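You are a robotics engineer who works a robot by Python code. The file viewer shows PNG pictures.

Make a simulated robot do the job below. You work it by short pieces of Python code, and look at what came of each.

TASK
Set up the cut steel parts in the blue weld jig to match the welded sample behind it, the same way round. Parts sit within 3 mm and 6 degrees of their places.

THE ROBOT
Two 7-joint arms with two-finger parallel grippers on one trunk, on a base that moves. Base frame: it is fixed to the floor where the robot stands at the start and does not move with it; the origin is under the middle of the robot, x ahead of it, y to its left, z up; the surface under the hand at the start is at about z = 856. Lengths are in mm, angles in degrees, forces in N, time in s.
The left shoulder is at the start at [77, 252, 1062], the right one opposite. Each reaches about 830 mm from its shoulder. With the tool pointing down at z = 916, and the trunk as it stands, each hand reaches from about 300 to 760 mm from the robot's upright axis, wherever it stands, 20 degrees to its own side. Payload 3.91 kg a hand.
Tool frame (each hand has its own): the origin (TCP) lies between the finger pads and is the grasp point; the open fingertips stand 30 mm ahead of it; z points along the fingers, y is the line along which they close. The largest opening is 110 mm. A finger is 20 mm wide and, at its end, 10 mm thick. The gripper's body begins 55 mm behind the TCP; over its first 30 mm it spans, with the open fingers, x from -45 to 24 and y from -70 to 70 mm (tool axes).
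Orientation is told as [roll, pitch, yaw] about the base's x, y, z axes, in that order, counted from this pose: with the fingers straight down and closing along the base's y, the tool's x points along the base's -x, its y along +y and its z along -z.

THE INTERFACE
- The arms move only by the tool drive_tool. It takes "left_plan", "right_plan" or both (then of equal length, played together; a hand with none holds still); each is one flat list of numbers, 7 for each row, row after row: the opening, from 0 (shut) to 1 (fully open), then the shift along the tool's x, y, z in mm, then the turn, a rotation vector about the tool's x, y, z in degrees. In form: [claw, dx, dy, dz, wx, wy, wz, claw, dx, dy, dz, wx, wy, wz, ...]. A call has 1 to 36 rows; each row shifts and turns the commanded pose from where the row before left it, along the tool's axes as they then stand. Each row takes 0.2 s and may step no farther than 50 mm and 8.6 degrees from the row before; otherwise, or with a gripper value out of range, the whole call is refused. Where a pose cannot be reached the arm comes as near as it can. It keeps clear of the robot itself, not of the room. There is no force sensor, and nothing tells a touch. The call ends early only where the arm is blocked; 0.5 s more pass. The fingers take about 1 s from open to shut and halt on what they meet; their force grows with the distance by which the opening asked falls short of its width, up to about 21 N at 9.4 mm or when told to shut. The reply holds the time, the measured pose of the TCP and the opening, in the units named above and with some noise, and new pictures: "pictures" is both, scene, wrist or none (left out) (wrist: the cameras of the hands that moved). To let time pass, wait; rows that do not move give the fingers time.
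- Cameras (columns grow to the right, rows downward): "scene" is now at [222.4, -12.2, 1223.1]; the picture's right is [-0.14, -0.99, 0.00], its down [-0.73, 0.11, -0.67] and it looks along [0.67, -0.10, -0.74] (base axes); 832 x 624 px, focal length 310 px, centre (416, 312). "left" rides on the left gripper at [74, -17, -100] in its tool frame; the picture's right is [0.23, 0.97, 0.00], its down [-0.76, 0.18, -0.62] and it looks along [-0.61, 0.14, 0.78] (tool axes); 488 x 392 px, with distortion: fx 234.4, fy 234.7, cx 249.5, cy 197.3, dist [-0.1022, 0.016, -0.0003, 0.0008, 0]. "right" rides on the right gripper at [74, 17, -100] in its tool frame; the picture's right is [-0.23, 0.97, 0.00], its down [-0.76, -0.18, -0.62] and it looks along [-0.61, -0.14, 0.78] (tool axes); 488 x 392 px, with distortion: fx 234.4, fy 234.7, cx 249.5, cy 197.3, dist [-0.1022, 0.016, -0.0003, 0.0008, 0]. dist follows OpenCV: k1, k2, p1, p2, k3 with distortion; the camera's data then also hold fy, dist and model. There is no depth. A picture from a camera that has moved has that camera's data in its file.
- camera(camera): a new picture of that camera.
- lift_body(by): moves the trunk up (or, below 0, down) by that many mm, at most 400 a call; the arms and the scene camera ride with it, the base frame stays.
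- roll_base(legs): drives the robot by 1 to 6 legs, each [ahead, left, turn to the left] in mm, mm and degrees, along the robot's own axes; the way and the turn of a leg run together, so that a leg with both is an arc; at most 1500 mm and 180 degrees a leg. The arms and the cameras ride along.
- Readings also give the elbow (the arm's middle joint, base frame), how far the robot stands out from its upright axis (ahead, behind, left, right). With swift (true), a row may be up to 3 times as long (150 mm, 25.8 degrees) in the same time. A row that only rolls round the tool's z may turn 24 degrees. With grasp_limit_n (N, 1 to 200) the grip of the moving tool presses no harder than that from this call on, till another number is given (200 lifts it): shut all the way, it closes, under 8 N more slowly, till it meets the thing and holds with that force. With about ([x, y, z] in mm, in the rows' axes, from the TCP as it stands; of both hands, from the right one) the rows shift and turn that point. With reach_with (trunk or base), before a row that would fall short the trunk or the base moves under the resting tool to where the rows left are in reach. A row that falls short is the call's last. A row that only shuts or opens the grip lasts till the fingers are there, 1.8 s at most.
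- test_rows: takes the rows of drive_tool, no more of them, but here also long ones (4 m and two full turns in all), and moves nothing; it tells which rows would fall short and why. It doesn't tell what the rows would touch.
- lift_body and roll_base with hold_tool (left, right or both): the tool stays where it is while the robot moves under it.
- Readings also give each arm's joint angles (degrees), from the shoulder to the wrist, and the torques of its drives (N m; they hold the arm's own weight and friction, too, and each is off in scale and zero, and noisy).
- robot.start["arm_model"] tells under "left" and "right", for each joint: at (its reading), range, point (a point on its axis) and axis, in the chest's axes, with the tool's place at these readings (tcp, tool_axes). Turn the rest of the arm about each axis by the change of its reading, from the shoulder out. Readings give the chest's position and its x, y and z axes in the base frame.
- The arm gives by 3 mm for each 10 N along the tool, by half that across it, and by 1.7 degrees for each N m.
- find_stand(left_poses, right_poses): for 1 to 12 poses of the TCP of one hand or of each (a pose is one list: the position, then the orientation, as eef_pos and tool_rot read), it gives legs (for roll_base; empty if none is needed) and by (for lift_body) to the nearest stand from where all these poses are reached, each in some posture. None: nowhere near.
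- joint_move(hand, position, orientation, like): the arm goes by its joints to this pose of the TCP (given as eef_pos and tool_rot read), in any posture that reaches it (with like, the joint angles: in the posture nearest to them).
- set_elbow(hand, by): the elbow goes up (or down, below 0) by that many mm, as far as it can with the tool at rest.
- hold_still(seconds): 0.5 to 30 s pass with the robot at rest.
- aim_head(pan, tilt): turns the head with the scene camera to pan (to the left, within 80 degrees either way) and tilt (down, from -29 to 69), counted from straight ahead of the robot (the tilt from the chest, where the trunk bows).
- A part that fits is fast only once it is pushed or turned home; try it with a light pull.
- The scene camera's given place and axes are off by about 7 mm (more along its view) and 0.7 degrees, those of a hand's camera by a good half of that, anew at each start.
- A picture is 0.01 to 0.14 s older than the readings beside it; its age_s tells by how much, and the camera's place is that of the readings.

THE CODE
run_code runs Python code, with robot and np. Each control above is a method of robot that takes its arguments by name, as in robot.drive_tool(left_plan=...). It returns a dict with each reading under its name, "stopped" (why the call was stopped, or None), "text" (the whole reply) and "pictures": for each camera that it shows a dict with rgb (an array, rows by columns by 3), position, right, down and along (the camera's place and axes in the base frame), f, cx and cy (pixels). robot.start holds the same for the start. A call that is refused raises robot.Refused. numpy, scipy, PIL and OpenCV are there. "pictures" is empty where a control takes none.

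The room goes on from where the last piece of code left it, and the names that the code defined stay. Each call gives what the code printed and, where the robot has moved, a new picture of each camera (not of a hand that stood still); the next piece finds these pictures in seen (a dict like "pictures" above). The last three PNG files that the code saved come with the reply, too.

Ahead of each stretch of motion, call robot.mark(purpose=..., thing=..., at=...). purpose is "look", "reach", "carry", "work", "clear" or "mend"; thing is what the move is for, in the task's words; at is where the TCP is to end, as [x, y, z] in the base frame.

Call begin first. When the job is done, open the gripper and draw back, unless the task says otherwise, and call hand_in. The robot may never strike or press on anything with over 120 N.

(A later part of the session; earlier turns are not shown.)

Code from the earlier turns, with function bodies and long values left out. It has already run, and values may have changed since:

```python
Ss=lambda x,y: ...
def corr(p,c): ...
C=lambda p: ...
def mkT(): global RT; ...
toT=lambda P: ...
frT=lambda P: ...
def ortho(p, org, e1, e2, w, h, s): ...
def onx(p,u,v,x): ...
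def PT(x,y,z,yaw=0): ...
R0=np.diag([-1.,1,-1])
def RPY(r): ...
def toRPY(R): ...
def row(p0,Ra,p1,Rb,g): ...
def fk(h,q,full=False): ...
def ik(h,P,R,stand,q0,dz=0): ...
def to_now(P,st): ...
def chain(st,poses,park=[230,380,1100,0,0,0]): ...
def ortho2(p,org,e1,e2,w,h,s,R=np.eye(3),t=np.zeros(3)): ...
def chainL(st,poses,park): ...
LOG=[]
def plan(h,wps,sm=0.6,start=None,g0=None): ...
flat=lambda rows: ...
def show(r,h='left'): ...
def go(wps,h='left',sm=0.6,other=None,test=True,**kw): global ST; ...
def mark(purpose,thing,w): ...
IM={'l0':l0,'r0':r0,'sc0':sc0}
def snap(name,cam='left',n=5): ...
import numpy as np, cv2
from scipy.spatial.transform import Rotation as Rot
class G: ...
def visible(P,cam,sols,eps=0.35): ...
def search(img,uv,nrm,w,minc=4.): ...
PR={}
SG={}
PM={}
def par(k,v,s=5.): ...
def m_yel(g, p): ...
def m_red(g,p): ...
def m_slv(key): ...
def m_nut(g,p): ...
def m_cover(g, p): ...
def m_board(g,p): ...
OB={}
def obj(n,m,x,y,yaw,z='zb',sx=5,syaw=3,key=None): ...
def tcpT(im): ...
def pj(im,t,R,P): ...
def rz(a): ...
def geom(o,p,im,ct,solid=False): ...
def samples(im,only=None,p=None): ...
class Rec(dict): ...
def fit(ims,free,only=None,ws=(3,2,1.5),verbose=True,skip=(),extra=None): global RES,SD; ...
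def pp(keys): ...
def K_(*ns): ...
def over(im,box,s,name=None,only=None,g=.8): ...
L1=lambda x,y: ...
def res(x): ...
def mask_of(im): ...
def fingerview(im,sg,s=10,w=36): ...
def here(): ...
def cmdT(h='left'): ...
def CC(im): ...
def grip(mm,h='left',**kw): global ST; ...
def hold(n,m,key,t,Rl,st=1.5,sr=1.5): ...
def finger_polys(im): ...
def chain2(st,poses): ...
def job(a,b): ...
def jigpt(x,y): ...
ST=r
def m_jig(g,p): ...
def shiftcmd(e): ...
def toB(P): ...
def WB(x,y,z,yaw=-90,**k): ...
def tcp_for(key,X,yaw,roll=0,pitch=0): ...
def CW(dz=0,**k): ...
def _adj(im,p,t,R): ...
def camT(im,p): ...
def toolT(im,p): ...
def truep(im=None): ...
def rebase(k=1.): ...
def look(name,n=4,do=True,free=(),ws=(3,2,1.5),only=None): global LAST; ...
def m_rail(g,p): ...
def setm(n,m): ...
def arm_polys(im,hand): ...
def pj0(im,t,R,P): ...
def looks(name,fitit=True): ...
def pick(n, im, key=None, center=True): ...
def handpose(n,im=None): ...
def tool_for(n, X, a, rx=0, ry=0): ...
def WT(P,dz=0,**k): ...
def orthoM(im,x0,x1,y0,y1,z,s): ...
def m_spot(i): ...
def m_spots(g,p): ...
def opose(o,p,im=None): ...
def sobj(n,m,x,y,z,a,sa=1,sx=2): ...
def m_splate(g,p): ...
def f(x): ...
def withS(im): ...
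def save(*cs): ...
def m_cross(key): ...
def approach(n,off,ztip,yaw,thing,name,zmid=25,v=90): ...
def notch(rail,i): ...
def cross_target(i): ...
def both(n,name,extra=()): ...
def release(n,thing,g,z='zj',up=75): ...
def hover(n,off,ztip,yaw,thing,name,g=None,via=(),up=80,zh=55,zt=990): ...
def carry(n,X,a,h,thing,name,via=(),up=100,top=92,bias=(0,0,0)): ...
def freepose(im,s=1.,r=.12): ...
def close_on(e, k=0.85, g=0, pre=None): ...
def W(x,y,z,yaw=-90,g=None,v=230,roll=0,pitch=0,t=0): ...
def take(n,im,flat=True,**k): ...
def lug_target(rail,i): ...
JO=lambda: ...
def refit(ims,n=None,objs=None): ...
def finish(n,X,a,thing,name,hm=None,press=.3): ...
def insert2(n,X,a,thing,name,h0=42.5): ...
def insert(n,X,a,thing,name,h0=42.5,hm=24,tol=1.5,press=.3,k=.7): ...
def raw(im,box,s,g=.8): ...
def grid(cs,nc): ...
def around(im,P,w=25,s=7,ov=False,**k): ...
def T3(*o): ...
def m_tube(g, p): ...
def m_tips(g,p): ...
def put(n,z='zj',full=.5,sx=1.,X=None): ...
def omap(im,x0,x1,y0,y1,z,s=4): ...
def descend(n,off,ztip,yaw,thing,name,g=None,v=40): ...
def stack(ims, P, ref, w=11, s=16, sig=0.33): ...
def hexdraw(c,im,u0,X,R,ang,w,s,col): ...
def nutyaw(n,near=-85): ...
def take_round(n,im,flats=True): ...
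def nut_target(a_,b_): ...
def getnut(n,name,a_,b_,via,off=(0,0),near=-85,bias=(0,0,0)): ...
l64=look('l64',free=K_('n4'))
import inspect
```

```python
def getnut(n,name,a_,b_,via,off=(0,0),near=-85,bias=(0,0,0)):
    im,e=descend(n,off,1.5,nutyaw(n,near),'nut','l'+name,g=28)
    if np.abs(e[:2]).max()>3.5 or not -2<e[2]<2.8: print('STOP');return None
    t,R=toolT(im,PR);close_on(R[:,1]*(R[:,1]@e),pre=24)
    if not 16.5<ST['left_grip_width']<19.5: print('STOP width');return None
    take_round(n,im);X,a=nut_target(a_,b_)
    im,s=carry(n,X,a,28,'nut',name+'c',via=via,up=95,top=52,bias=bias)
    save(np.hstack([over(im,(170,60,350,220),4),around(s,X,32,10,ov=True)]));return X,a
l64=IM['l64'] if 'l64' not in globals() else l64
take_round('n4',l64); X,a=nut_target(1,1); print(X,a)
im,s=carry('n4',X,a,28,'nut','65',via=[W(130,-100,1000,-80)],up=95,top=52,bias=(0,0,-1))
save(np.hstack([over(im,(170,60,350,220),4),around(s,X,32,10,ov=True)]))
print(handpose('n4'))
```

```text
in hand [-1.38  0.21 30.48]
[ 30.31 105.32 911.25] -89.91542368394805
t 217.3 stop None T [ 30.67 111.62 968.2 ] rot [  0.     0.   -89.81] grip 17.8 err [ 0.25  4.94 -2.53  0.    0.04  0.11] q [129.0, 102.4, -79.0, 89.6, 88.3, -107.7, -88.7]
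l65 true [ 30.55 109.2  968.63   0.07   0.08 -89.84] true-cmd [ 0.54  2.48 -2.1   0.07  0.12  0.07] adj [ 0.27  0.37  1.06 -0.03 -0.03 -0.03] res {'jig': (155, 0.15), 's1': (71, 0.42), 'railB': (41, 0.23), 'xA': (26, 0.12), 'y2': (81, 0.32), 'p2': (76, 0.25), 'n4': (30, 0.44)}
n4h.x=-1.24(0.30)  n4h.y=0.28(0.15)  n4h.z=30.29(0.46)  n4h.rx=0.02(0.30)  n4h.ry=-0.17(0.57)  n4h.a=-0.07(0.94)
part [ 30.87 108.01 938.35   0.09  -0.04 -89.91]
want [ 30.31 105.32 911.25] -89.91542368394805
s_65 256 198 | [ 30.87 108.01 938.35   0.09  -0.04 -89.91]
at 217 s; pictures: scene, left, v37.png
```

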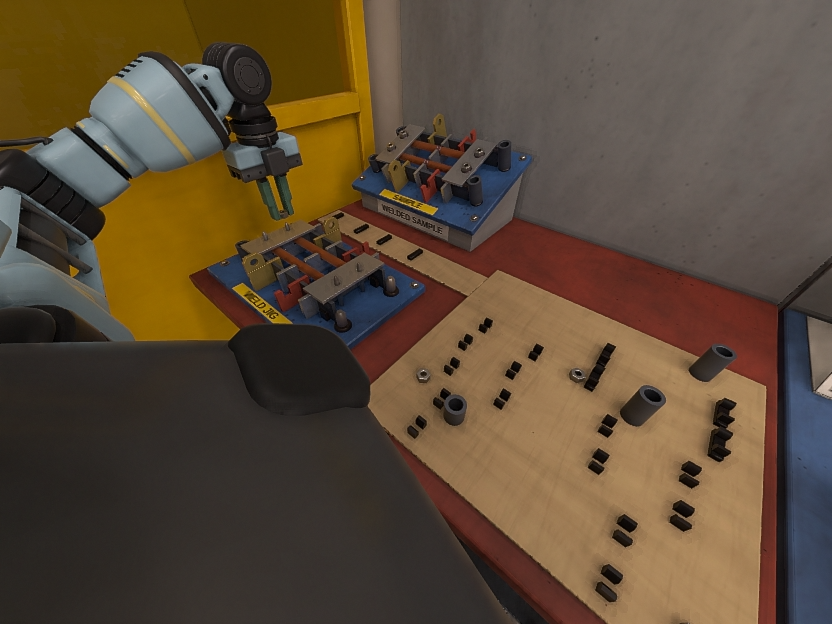

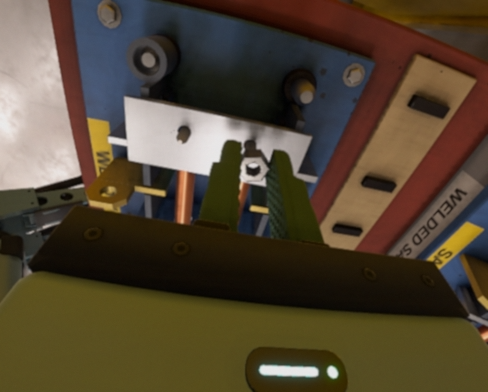

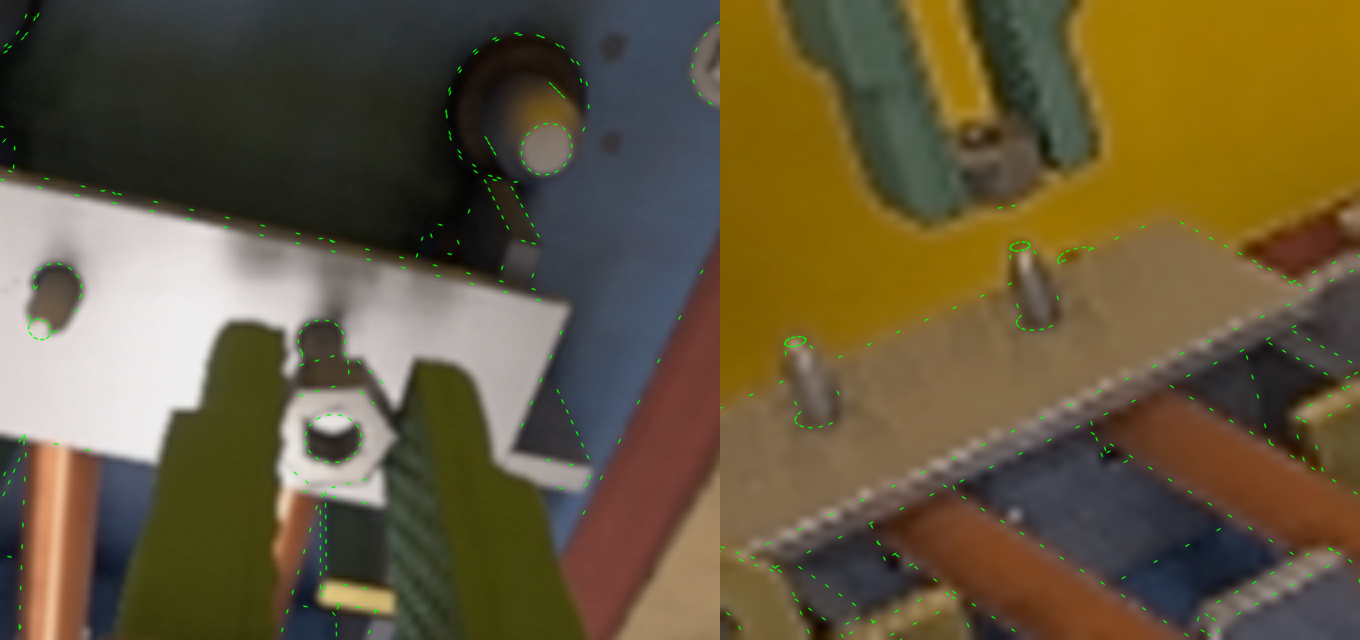

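```python
print({k:round(v,2) for k,v in PR.items() if k[0]=='n' or k in('ph','qy','px','py')})
print(OB['n4'])
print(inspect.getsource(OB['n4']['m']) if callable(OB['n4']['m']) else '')
save(np.hstack([raw(im,(225,135,290,200),10),over(im,(225,135,290,200),10)]))
```

```text
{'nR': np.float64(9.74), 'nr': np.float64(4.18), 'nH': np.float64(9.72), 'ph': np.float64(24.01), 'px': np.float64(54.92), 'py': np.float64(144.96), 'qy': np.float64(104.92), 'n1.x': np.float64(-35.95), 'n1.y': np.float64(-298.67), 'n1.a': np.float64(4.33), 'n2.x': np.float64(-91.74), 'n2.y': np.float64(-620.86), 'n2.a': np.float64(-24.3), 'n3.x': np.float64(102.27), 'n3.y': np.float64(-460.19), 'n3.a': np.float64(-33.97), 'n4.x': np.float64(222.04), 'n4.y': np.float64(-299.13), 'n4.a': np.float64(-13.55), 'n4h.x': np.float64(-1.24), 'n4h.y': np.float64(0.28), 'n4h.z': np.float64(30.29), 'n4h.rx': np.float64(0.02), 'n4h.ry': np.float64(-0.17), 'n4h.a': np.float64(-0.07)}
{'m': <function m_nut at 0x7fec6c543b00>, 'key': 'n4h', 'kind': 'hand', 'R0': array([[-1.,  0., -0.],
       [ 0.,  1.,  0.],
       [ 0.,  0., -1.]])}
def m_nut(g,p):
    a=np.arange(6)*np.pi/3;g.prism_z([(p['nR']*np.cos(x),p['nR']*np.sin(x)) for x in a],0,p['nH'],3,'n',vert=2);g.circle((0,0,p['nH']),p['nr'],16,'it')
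at 217 s; pictures: v38.png
```

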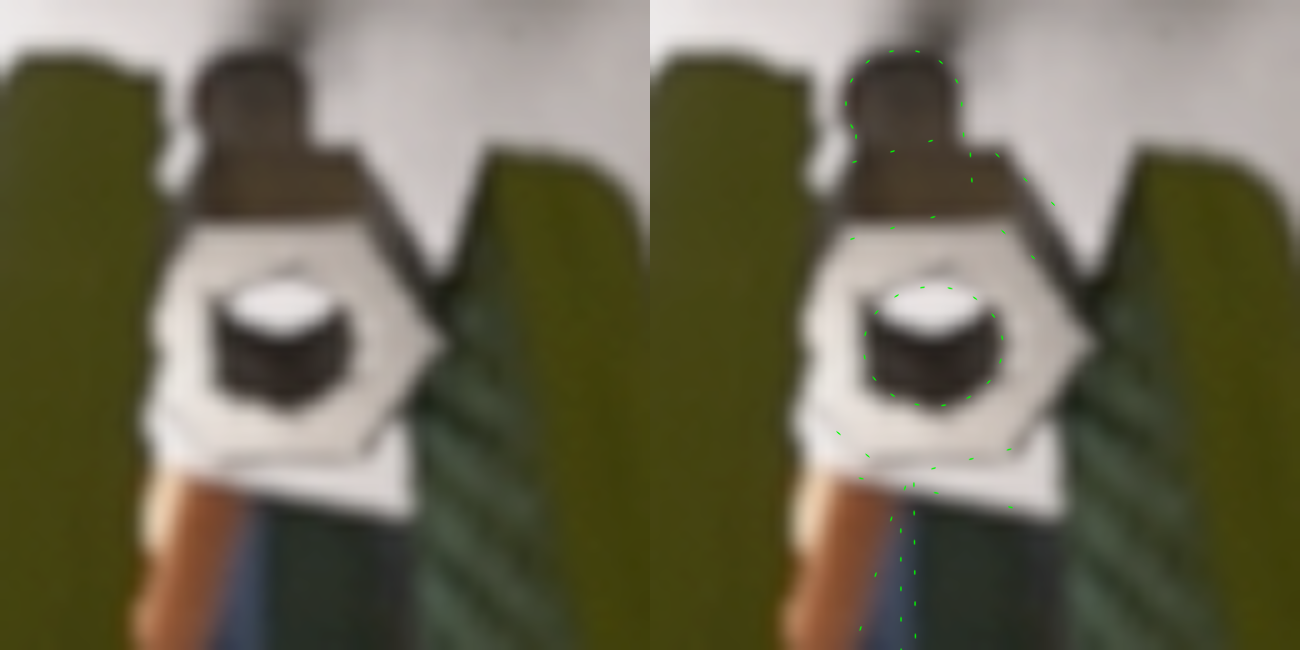

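```python
print(PM['n4h.a'],SG['n4h.a'])
save(np.hstack([raw(l64,(215,125,300,210),8),over(l64,(215,125,300,210),8)]))
```

```text
0.0 1.0
at 217 s; pictures: v39.png
```

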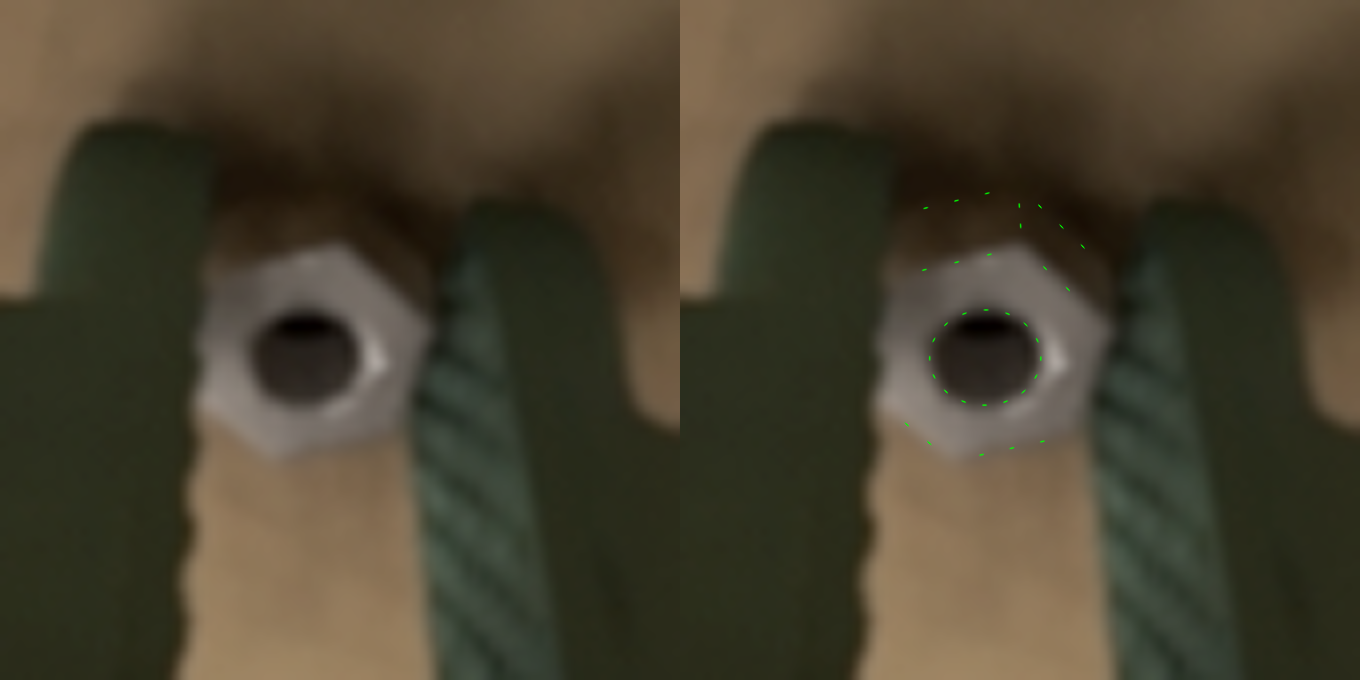

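```python
im2=look('l65x',free=K_('n4h'))
bak={k:PR[k] for k in K_('n4h')}
for a0 in (-15,15):
    PR.update(bak);PR['n4h.a']=PM['n4h.a']=a0;SG['n4h.a']=10;SG['n4h.rx']=SG['n4h.ry']=2
    fit([im,im2,s],set(K_('n4h',im['name'],im2['name'],s['name'])),ws=(2,1.5),verbose=False);pp(K_('n4h'));print(handpose('n4'))
    if a0==-15: A=over(im2,(225,135,290,200),10);pa={k:PR[k] for k in K_('n4h')}
    else: B=over(im2,(225,135,290,200),10);pb={k:PR[k] for k in K_('n4h')}
save(np.hstack([A,B]))
```

```text
l65x true [ 30.54 109.2  968.65   0.07   0.08 -89.84] true-cmd [ 0.53  2.48 -2.08  0.07  0.12  0.07] adj [ 0.26  0.38  1.07 -0.03 -0.03 -0.04] res {'jig': (158, 0.14), 's1': (70, 0.41), 'railB': (40, 0.24), 'xA': (26, 0.14), 'y2': (78, 0.33), 'p2': (75, 0.25), 'n4': (30, 0.4)}
n4h.x=-1.43(0.30)  n4h.y=0.32(0.20)  n4h.z=30.09(0.40)  n4h.rx=0.94(1.15)  n4h.ry=-0.51(0.92)  n4h.a=-13.04(1.27)
[  30.91  107.81  938.56    1.03   -0.26 -102.88]
n4h.x=-1.30(0.33)  n4h.y=0.18(0.21)  n4h.z=30.23(0.44)  n4h.rx=-0.76(1.17)  n4h.ry=-0.95(1.07)  n4h.a=22.31(2.27)
[ 30.76 107.94 938.42  -0.81  -0.69 -67.53]
at 217 s; pictures: v40.png
```

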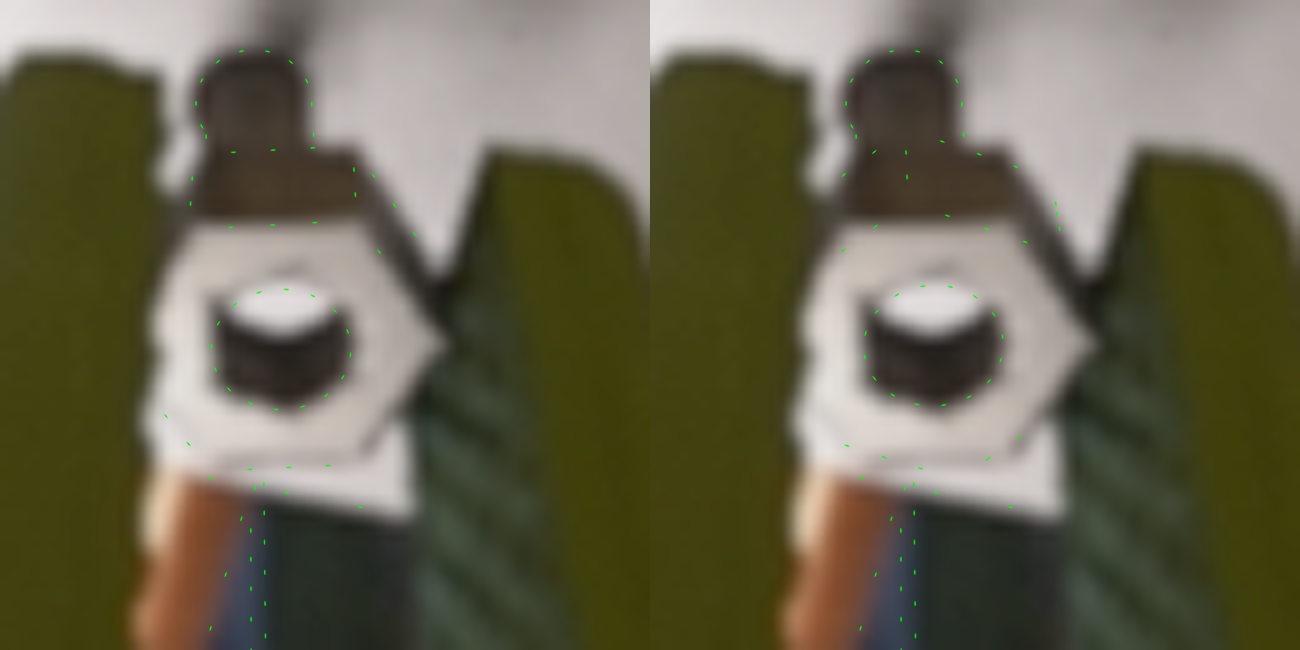

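```python
PR.update(pa);PM['n4h.a']=-14.5;SG['n4h.a']=1.;SG['n4h.rx']=SG['n4h.ry']=.3
fit([im,im2,s],set(K_('n4h',im['name'],im2['name'],s['name'])),ws=(2,1.5),verbose=False);pp(K_('n4h'));print(handpose('n4'))
def near(n,X,a,h,thing,name,k=.7,v=25):
    e0=handpose(n)[:3]-X;rebase();P=tool_for(n,X+[(1-k)*e0[0],(1-k)*e0[1],0],a);mark('carry',thing,WT(P))
    go([WT(P,h,v=v)],sm=.4)
    im,s=both(n,name);H=handpose(n);e=H[:3]-X-[0,0,h];print('error',e,(H[5]-a+180)%360-180);return im,s,e
im,s,e=near('n4',X,a,19,'nut','66',v=14)
save(np.hstack([over(im,(170,60,350,220),4),around(s,X,32,10,ov=True)]))
```

```text
n4h.x=-1.31(0.25)  n4h.y=0.19(0.11)  n4h.z=30.05(0.40)  n4h.rx=0.05(0.29)  n4h.ry=-0.04(0.29)  n4h.a=-14.20(0.77)
[  30.77  107.94  938.6     0.1     0.1  -104.04]
rebase [ 0.53  2.48 -2.08  0.07  0.12  0.07]
t 218.8 stop None T [ 29.9  108.47 961.  ] rot [  0.1    0.   -76.01] grip 17.8 err [-0.16  1.14  0.7   0.15 -0.   -0.29] q [127.6, 103.0, -79.3, 90.5, 88.8, -106.0, -74.5]
l66 true [ 30.21 107.21 960.85   0.17  -0.02 -76.06] true-cmd [ 0.24 -0.11  0.55  0.21 -0.02 -0.35] adj [-0.05  0.47  0.5   0.02 -0.1  -0.01] res {'jig': (141, 0.16), 's1': (69, 0.4), 'railA': (32, 0.33), 'railB': (46, 0.16), 'xS': (35, 0.34), 'y2': (87, 0.29), 'p2': (78, 0.29), 'n4': (30, 0.26)}
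n4h.x=-1.41(0.28)  n4h.y=0.18(0.13)  n4h.z=30.28(0.45)  n4h.rx=0.03(0.30)  n4h.ry=-0.04(0.29)  n4h.a=-14.19(0.87)
part [ 30.82 105.9  930.56   0.19   0.03 -90.25]
error [0.51 0.58 0.31] -0.33913817836975113
s_66 256 198 |
at 219 s; pictures: scene, left, v41.png
```

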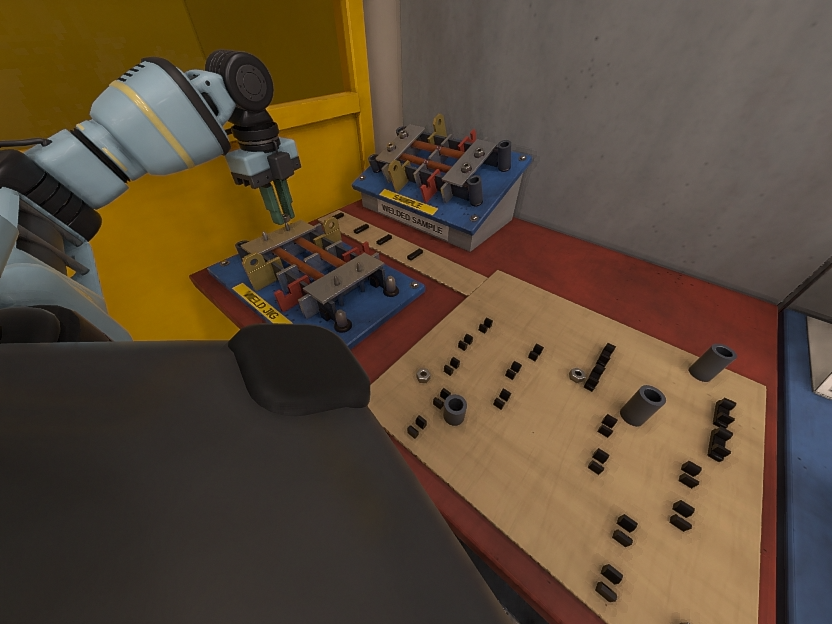

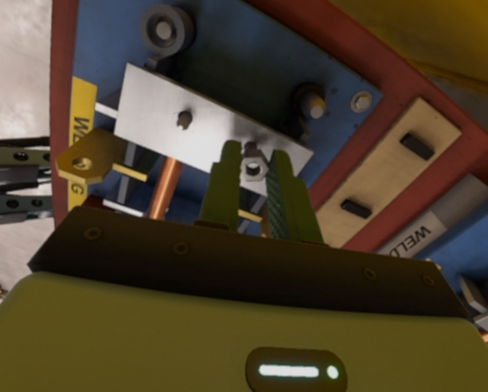

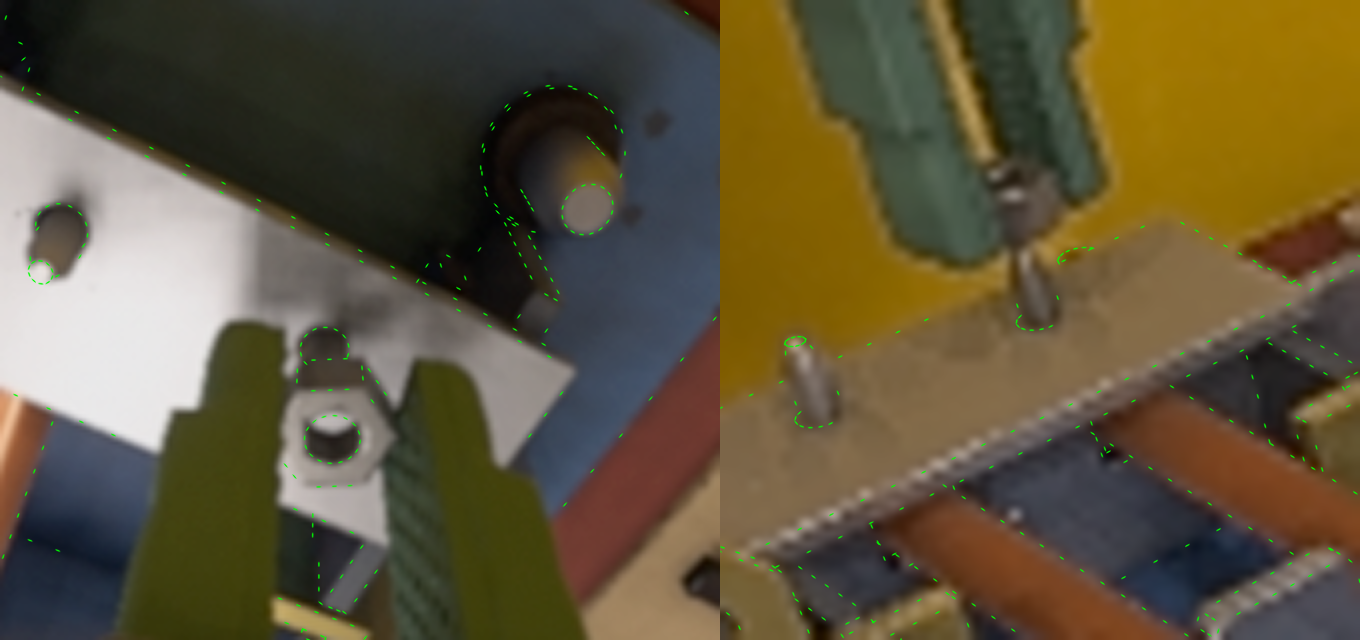

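```python
def seat(n,X,a,thing,name,h1,dz=.3,v1=14,v2=28):
    H=handpose(n);e0=H[:3]-X;rebase();P=tool_for(n,X+[.3*e0[0],.3*e0[1],0],a);mark('carry',thing,WT(P))
    go([WT(P,h1,v=v1),WT(P,dz,v=v2)],sm=.4)
    im,s=both(n,name);H=handpose(n);e=H[:3]-X;print('end error',e,(H[5]-a+180)%360-180,ST['left_joint torques'],LOG[-2]['left_joint torques'])
    return im,s,bool(abs(e[2])<1.4 and np.abs(H[3:5]).max()<2)
im,s,ok=seat('n4',X,a,'nut','67',15)
save(np.hstack([over(im,(200,100,320,220),6),around(s,X,24,15,ov=True)[:720]]) if False else over(im,(200,100,320,220),6),around(s,X,24,14,ov=False));print(ok)
```

```text
rebase [ 0.25 -0.12  0.54  0.21 -0.02 -0.35]
t 220.3 stop None T [ 30.07 108.06 942.  ] rot [ -0.4   -0.2  -75.61] grip 17.8 err [ 0.02  1.25  0.17 -0.37 -0.2   0.12] q [126.1, 103.7, -81.5, 91.0, 89.6, -102.8, -74.0]
l67 true [ 30.09 106.41 942.16  -0.32  -0.19 -75.62] true-cmd [ 0.14 -0.4   0.33 -0.29 -0.19  0.11] adj [ 0.4  -1.59 -0.06  0.01 -0.07  0.1 ] res {'jig': (134, 0.18), 's1': (57, 0.36), 'railB': (41, 0.26), 'y2': (84, 0.35), 'p2': (70, 0.4)}
n4h.x=-1.29(0.29)  n4h.y=0.22(0.15)  n4h.z=30.38(0.46)  n4h.rx=0.03(0.30)  n4h.ry=-0.02(0.30)  n4h.a=-14.39(0.97)
part [ 30.48 105.08 911.79  -0.24  -0.23 -90.01]
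end error [ 0.18 -0.23  0.53] -0.09173445107199996 [3.57, -1.09, 9.01, 0.43, 0.1, 0.04, -0.05] [3.13, -1.32, 7.79, 0.77, 0.05, 0.06, 0.04]
s_67 264 206 | True
at 220 s; pictures: scene, left, v42.png
```

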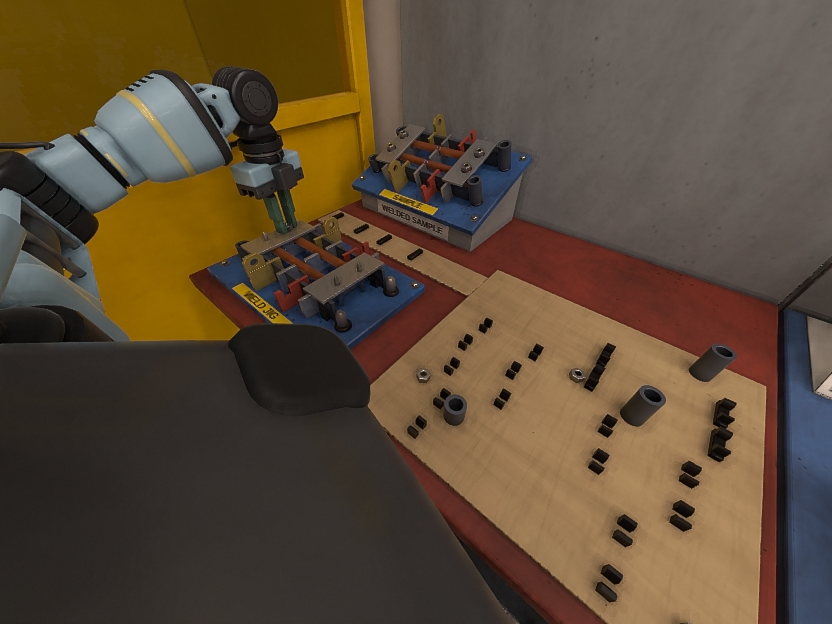

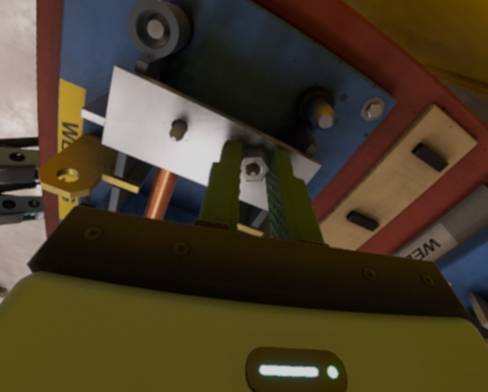

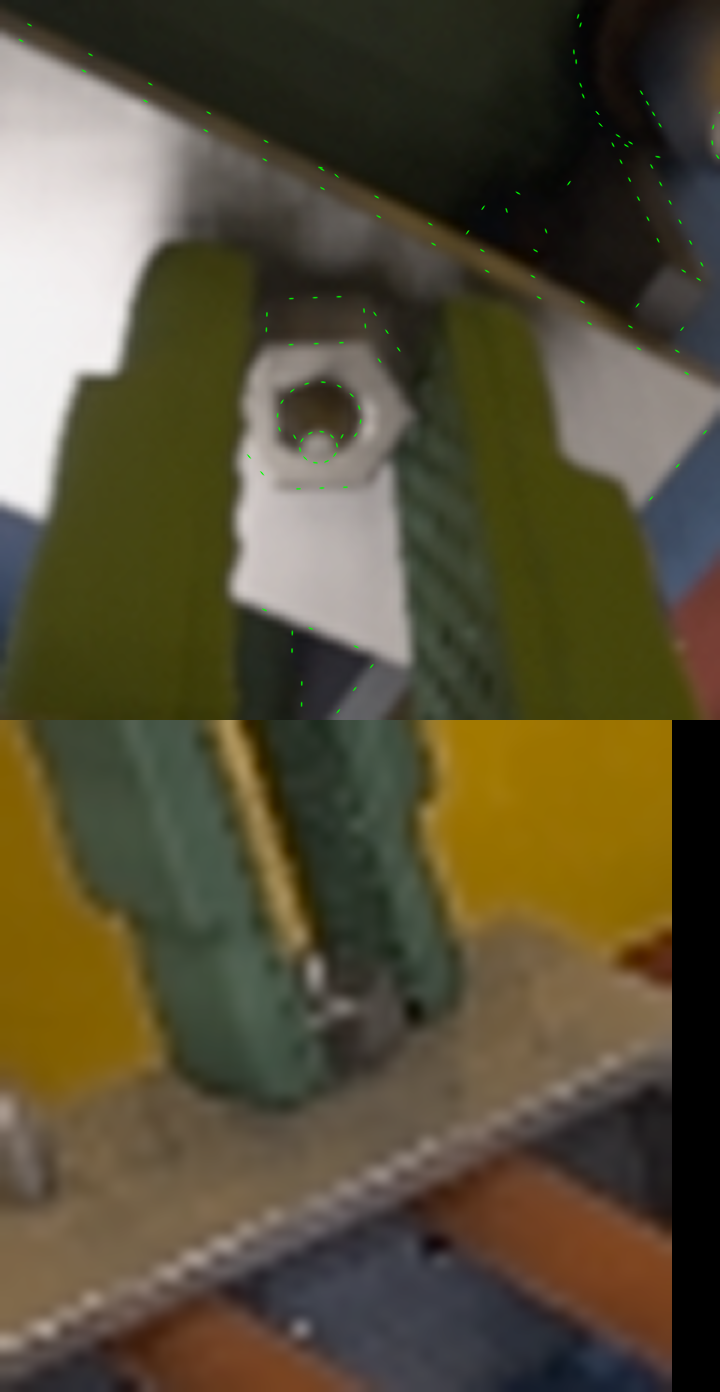

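```python
def nutyaw2(n,near=-85):
    y=PR[n+'.a']+15;return y+30*round((near-y)/30)
print([ (n,nutyaw2(n,-95)) for n in('n1','n2','n3')])
release('n4','nut',28,up=70)
im=hover('n1',(0,0),1.5,nutyaw2('n1',-95),'nut','l68',g=28,up=70,zh=35,zt=1000)
s=looks('s_68')
save(over(im,(170,40,350,220),4),around(s,X,40,9,ov=True))
```

```text
[('n1', np.float64(-100.66563857623062)), ('n2', np.float64(-99.30162251041429)), ('n3', np.float64(-108.97461607169039))]
t 220.8 stop None T [ 29.96 107.97 942.  ] rot [ -0.4   -0.2  -75.61] grip 27.9 err [-0.08  1.15  0.17 -0.37 -0.2   0.12] q [126.1, 103.7, -81.5, 91.0, 89.6, -102.8, -74.0]
t 224.4 stop None T [ -31.26 -299.94  923.7 ] rot [  -0.2    -0.3  -100.31] grip 27.9 err [ 4.78 -0.86  0.73 -0.2  -0.3   0.36] q [120.8, 67.5, -77.2, 139.1, 98.8, -97.7, -14.0]
l68 true [ -33.14 -299.81  925.48   -0.35   -0.2  -100.63] true-cmd [ 2.81 -1.14  2.51 -0.35 -0.2   0.04] adj [-0.64  0.73  0.96  0.04  0.06 -0.1 ] res {'board': (36, 0.26), 's2': (28, 0.21), 'n1': (44, 0.26)}
n1.x=-35.90(0.17)  n1.y=-298.60(0.15)  n1.a=3.27(2.14)
s_68 247 189 |
at 224 s; pictures: scene, left, v43.png
```

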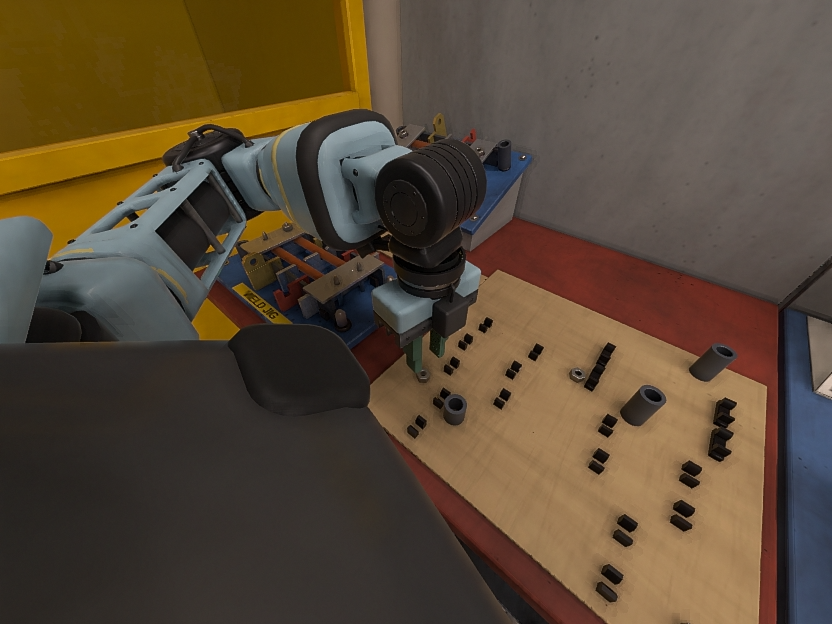

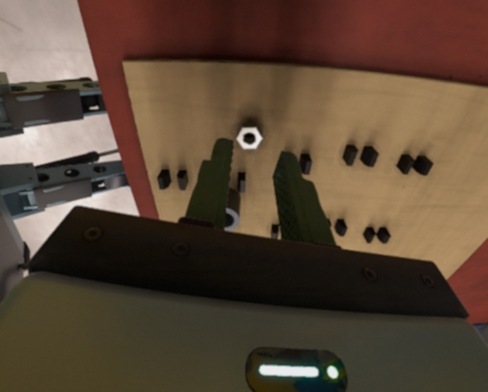

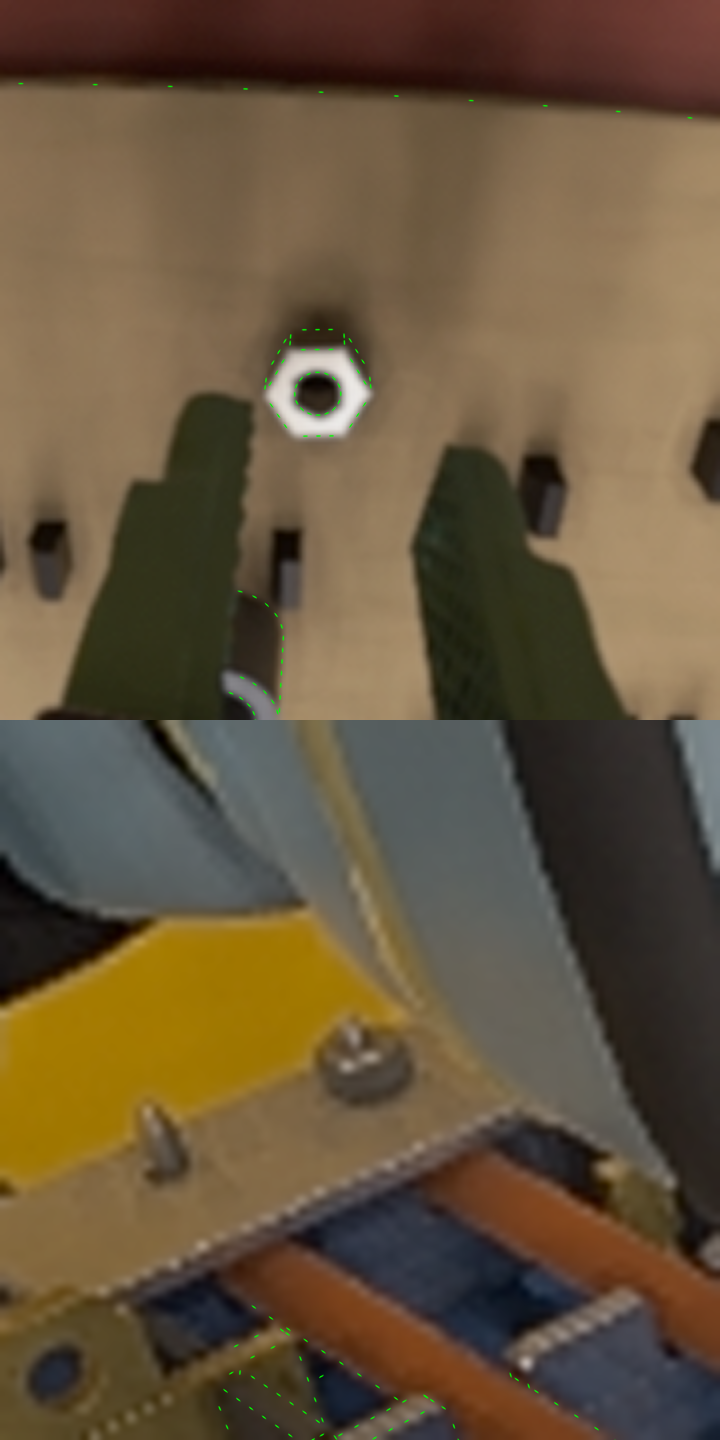

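```python
def getnut(n,name,a_,b_,via,off=(0,0),near=-95,bias=(0,0,0)):
    yw=nutyaw2(n,near)
    im,e=descend(n,off,1.5,yw,'nut','l'+name,g=28)
    if np.abs(e[:2]).max()>3.5 or not -2<e[2]<2.8: print('STOP');return None
    t,R=toolT(im,PR);close_on(R[:,1]*(R[:,1]@e),pre=24)
    if not 16.5<ST['left_grip_width']<19.5: print('STOP width');return None
    a0=(PR[n+'.a']-yw+30)%60-30
    take_round(n,im);PR[n+'h.a']=PM[n+'h.a']=a0;SG[n+'h.a']=2.;X,a=nut_target(a_,b_);print('a0',a0)
    im,s=carry(n,X,a,27,'nut',name+'c',via=via,up=100,top=52,bias=bias)
    save(np.hstack([over(im,(200,100,320,220),6)[:640],around(s,X,32,10,ov=True)]));return X,a
r=getnut('n1','69',-1,1,[W(-28,-100,1000,-88)],bias=(0,1,-1))
```

```text
rebase [ 2.81 -1.14  2.51 -0.35 -0.2   0.04]
t 226.0 stop None T [ -36.42 -296.79  887.3 ] rot [   0.1     0.   -101.31] grip 27.9 err [-0.66  1.76 -0.67  0.1   0.    0.42] q [115.6, 68.6, -79.9, 140.9, 91.6, -94.4, -14.8]
l69 true [ -37.15 -297.13  888.24   -0.11    0.06 -101.6 ] true-cmd [-1.25  1.47  0.27 -0.11  0.06  0.14] adj [ 0.06  0.17  0.96  0.07  0.09 -0.24] res {'board': (28, 0.5), 'n1': (38, 0.34)}
grasp error [-1.25  1.47  0.27] [11.02, 0.61, 7.19, -0.56, 0.03, -0.05, 0.01] [10.64, 0.67, 7.64, -1.31, 0.16, -0.07, -0.09]
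t 227.0 stop None T [ -35.6  -296.66  885.7 ] rot [   0.1     0.   -101.31] grip 23.9 err [-1.14  2.11 -2.27  0.1   0.    0.42] q [115.4, 68.5, -80.0, 140.8, 91.4, -94.3, -14.9]
t 227.5 stop None T [ -35.6  -296.66  885.7 ] rot [   0.1     0.   -101.31] grip 17.7 err [-1.14  2.11 -2.27  0.1   0.    0.42] q [115.4, 68.5, -80.0, 140.8, 91.4, -94.3, -14.9]
in hand [-1.22  1.58 31.76]
a0 -15.0
t 231.0 stop None T [-21.87 108.62 971.8 ] rot [  0.4   -0.2  -75.01] grip 17.7 err [-3.83  2.99  0.78  0.4  -0.26 -0.09] q [101.9, 115.3, -62.8, 99.2, 99.9, -96.8, -74.1]
l69c true [-22.51 106.65 972.56   0.35  -0.19 -74.97] true-cmd [-4.2   1.33  1.54  0.35 -0.24 -0.05] adj [-0.49  0.04  1.14 -0.01 -0.04 -0.01] res {'jig': (178, 0.15), 's1': (60, 0.34), 'railB': (38, 0.31), 'xA': (30, 0.17), 'xS': (26, 0.56), 'y2': (69, 0.27), 'p2': (68, 0.14), 'n4': (35, 0.46), 'n1': (33, 0.47)}
n1h.x=-1.95(0.30)  n1h.y=0.29(0.14)  n1h.z=31.45(0.45)  n1h.rx=-0.00(0.30)  n1h.ry=0.13(0.56)  n1h.a=-14.24(1.50)
part [-21.51 104.79 941.12   0.38  -0.03 -89.21]
want [-17.71 105.24 911.25] -89.91542368394805
s_69c 234 207 |
at 231 s; pictures: scene, left, v44.png
```

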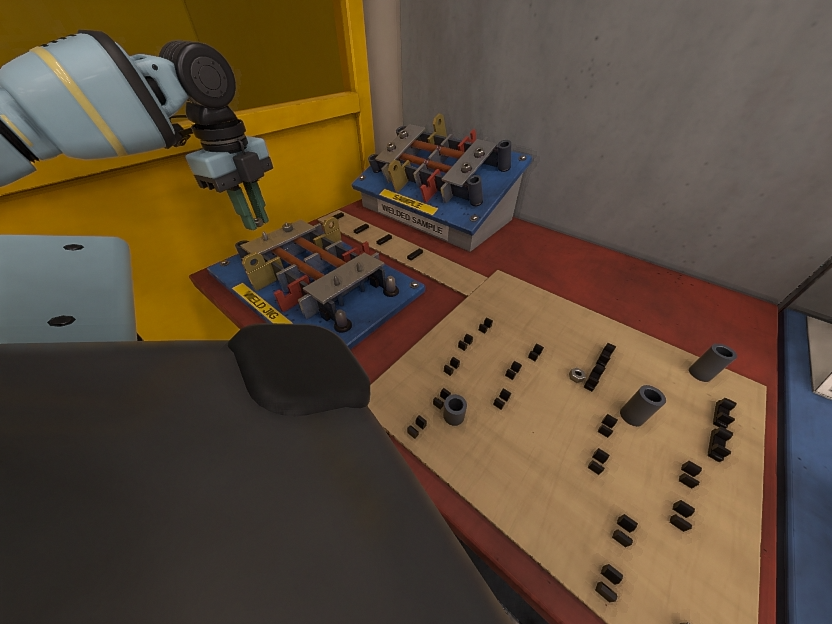

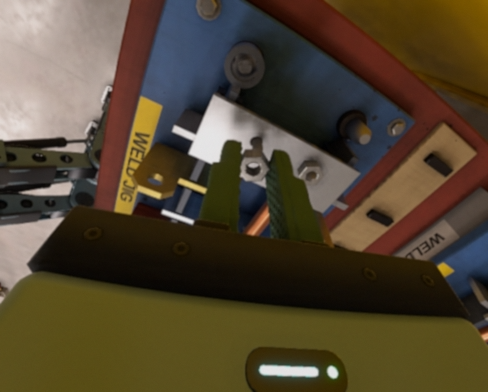

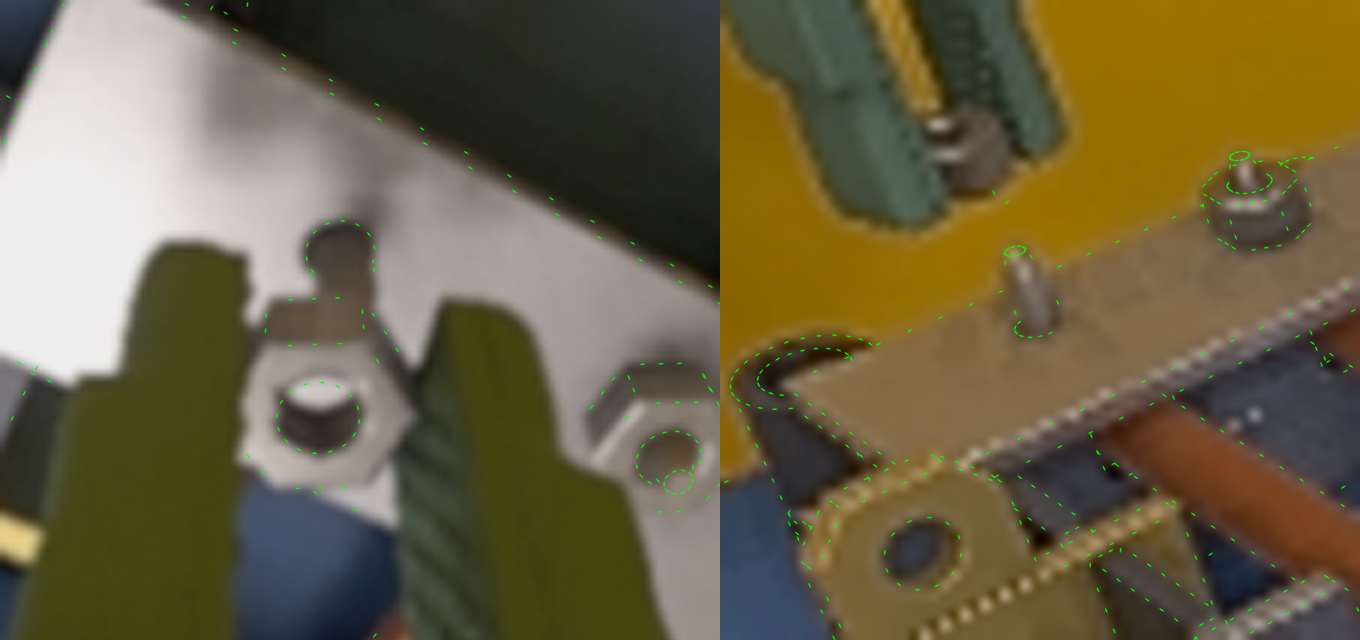

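```python
X,a=r;im=IM['l69c'];s=IM['s_69c']
PM['n1h.z']=PR['n1h.z']=30.2;PM['n1h.x']=PR['n1h.x']=-1.3
fit([im,s],set(K_('n1h',im['name'],s['name'])),ws=(2,1.5),verbose=False);pp(K_('n1h'));print(handpose('n1'))
im,s,e=near('n1',X,a,20,'nut','70',k=.75,v=18)
if np.abs(e[:2]).max()<1.5:
    im,s,ok=seat('n1',X,a,'nut','71',15.5);print(ok)
save(np.hstack([over(im,(200,100,320,220),6)[:640],around(s,X,32,10,ov=True)]))
```

```text
n1h.x=-1.18(0.29)  n1h.y=0.15(0.14)  n1h.z=30.08(0.45)  n1h.rx=0.01(0.30)  n1h.ry=0.13(0.56)  n1h.a=-13.93(1.44)
[-21.86 105.5  942.48   0.39  -0.03 -88.89]
rebase [-4.21  1.33  1.54  0.35 -0.24 -0.05]
t 232.5 stop None T [-19.35 107.6  958.7 ] rot [  0.1    0.2  -75.41] grip 17.7 err [-0.27  1.13 -2.63  0.13  0.27  0.58] q [101.3, 114.7, -64.7, 99.4, 99.2, -94.8, -74.2]
l70 true [-18.   105.77 958.31   0.15   0.32 -75.46] true-cmd [ 1.17 -0.68 -3.02  0.17  0.39  0.53] adj [ 0.66  0.02  0.26  0.05 -0.05 -0.12] res {'jig': (168, 0.13), 's1': (63, 0.25), 'railB': (41, 0.29), 'xA': (28, 0.1), 'y2': (72, 0.28), 'p2': (73, 0.18), 'n4': (29, 0.42), 'n1': (31, 0.29)}
n1h.x=-1.19(0.30)  n1h.y=0.19(0.14)  n1h.z=30.00(0.45)  n1h.rx=0.03(0.30)  n1h.ry=-0.10(0.55)  n1h.a=-13.66(1.40)
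part [-17.49 104.85 928.31   0.12   0.19 -89.12]
error [ 0.22 -0.39 -2.94] 0.7908502264487254
rebase [ 1.17 -0.68 -3.02  0.17  0.39  0.53]
t 234.0 stop None T [-18.12 107.8  941.4 ] rot [ -0.5    0.   -76.41] grip 16.1 err [-0.18  1.64 -0.15 -0.49 -0.16 -0.16] q [100.9, 114.8, -67.4, 99.7, 99.2, -92.1, -75.3]
l71 true [-18.41 105.68 941.4   -0.29  -0.01 -76.46] true-cmd [-0.33 -0.47 -0.16 -0.27 -0.17 -0.2 ] adj [ 1.45 -0.19  0.22  0.   -0.08 -0.02] res {'jig': (160, 0.13), 's1': (62, 0.42), 'railB': (29, 0.28), 'xA': (27, 0.1), 'y2': (52, 0.33), 'p2': (68, 0.13)}
n1h.x=-0.24(0.30)  n1h.y=0.08(0.17)  n1h.z=30.28(0.47)  n1h.rx=0.04(0.30)  n1h.ry=-0.13(0.58)  n1h.a=-15.11(1.88)
part [-18.42 105.43 911.11  -0.2   -0.26 -91.56]
end error [-0.72  0.18 -0.14] -1.6493224144197143 [0.81, 6.05, 8.64, -1.45, 0.05, -0.24, -0.09] [0.87, 6.8, 7.84, -0.98, 0.06, 0.0, -0.1]
True
s_71 234 207 |
at 234 s; pictures: scene, left, v45.png
```

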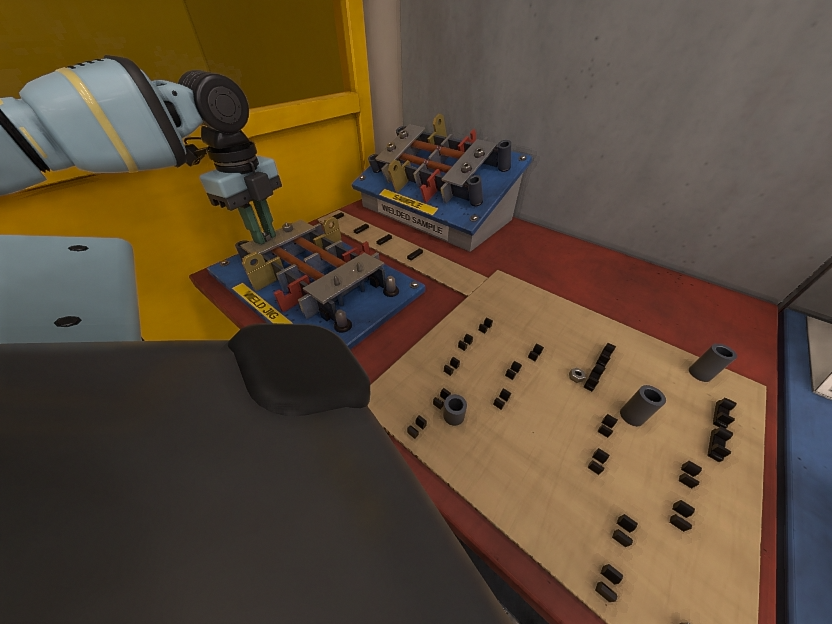

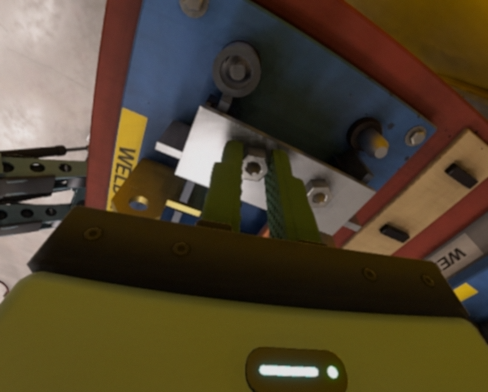

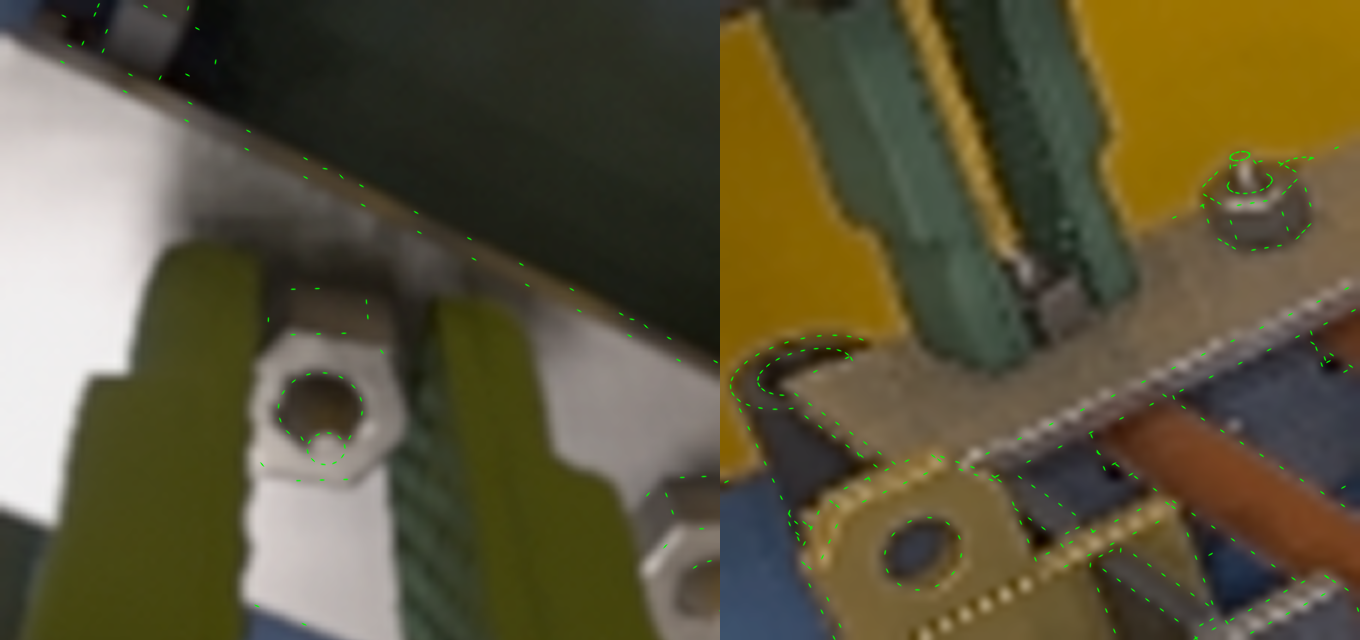

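```python
PM['n1h.a']=PR['n1h.a']=-29;SG['n1h.a']=5;PM['n1h.x']=PR['n1h.x'];SG['n1h.x']=1
im2=look('l71x',free=K_('n1h'))
fit([im,im2,s],set(K_('n1h',im['name'],im2['name'],s['name'])),ws=(2,1.5),verbose=False);pp(K_('n1h'));print(handpose('n1'))
save(np.hstack([raw(im2,(225,135,290,200),10),over(im2,(225,135,290,200),10)]))
```

```text
l71x true [-18.41 105.68 941.39  -0.28  -0.01 -76.46] true-cmd [-0.33 -0.48 -0.17 -0.27 -0.17 -0.2 ] adj [ 1.45 -0.2   0.21  0.   -0.08 -0.02] res {'jig': (163, 0.13), 's1': (61, 0.31), 'railB': (30, 0.3), 'xA': (28, 0.11), 'y2': (51, 0.35), 'p2': (69, 0.14)}
n1h.x=-0.42(0.28)  n1h.y=0.13(0.14)  n1h.z=29.78(0.45)  n1h.rx=0.07(0.30)  n1h.ry=-0.16(0.54)  n1h.a=-30.51(1.55)
[ -18.33  105.26  911.61   -0.1    -0.34 -106.97]
at 234 s; pictures: v46.png
```

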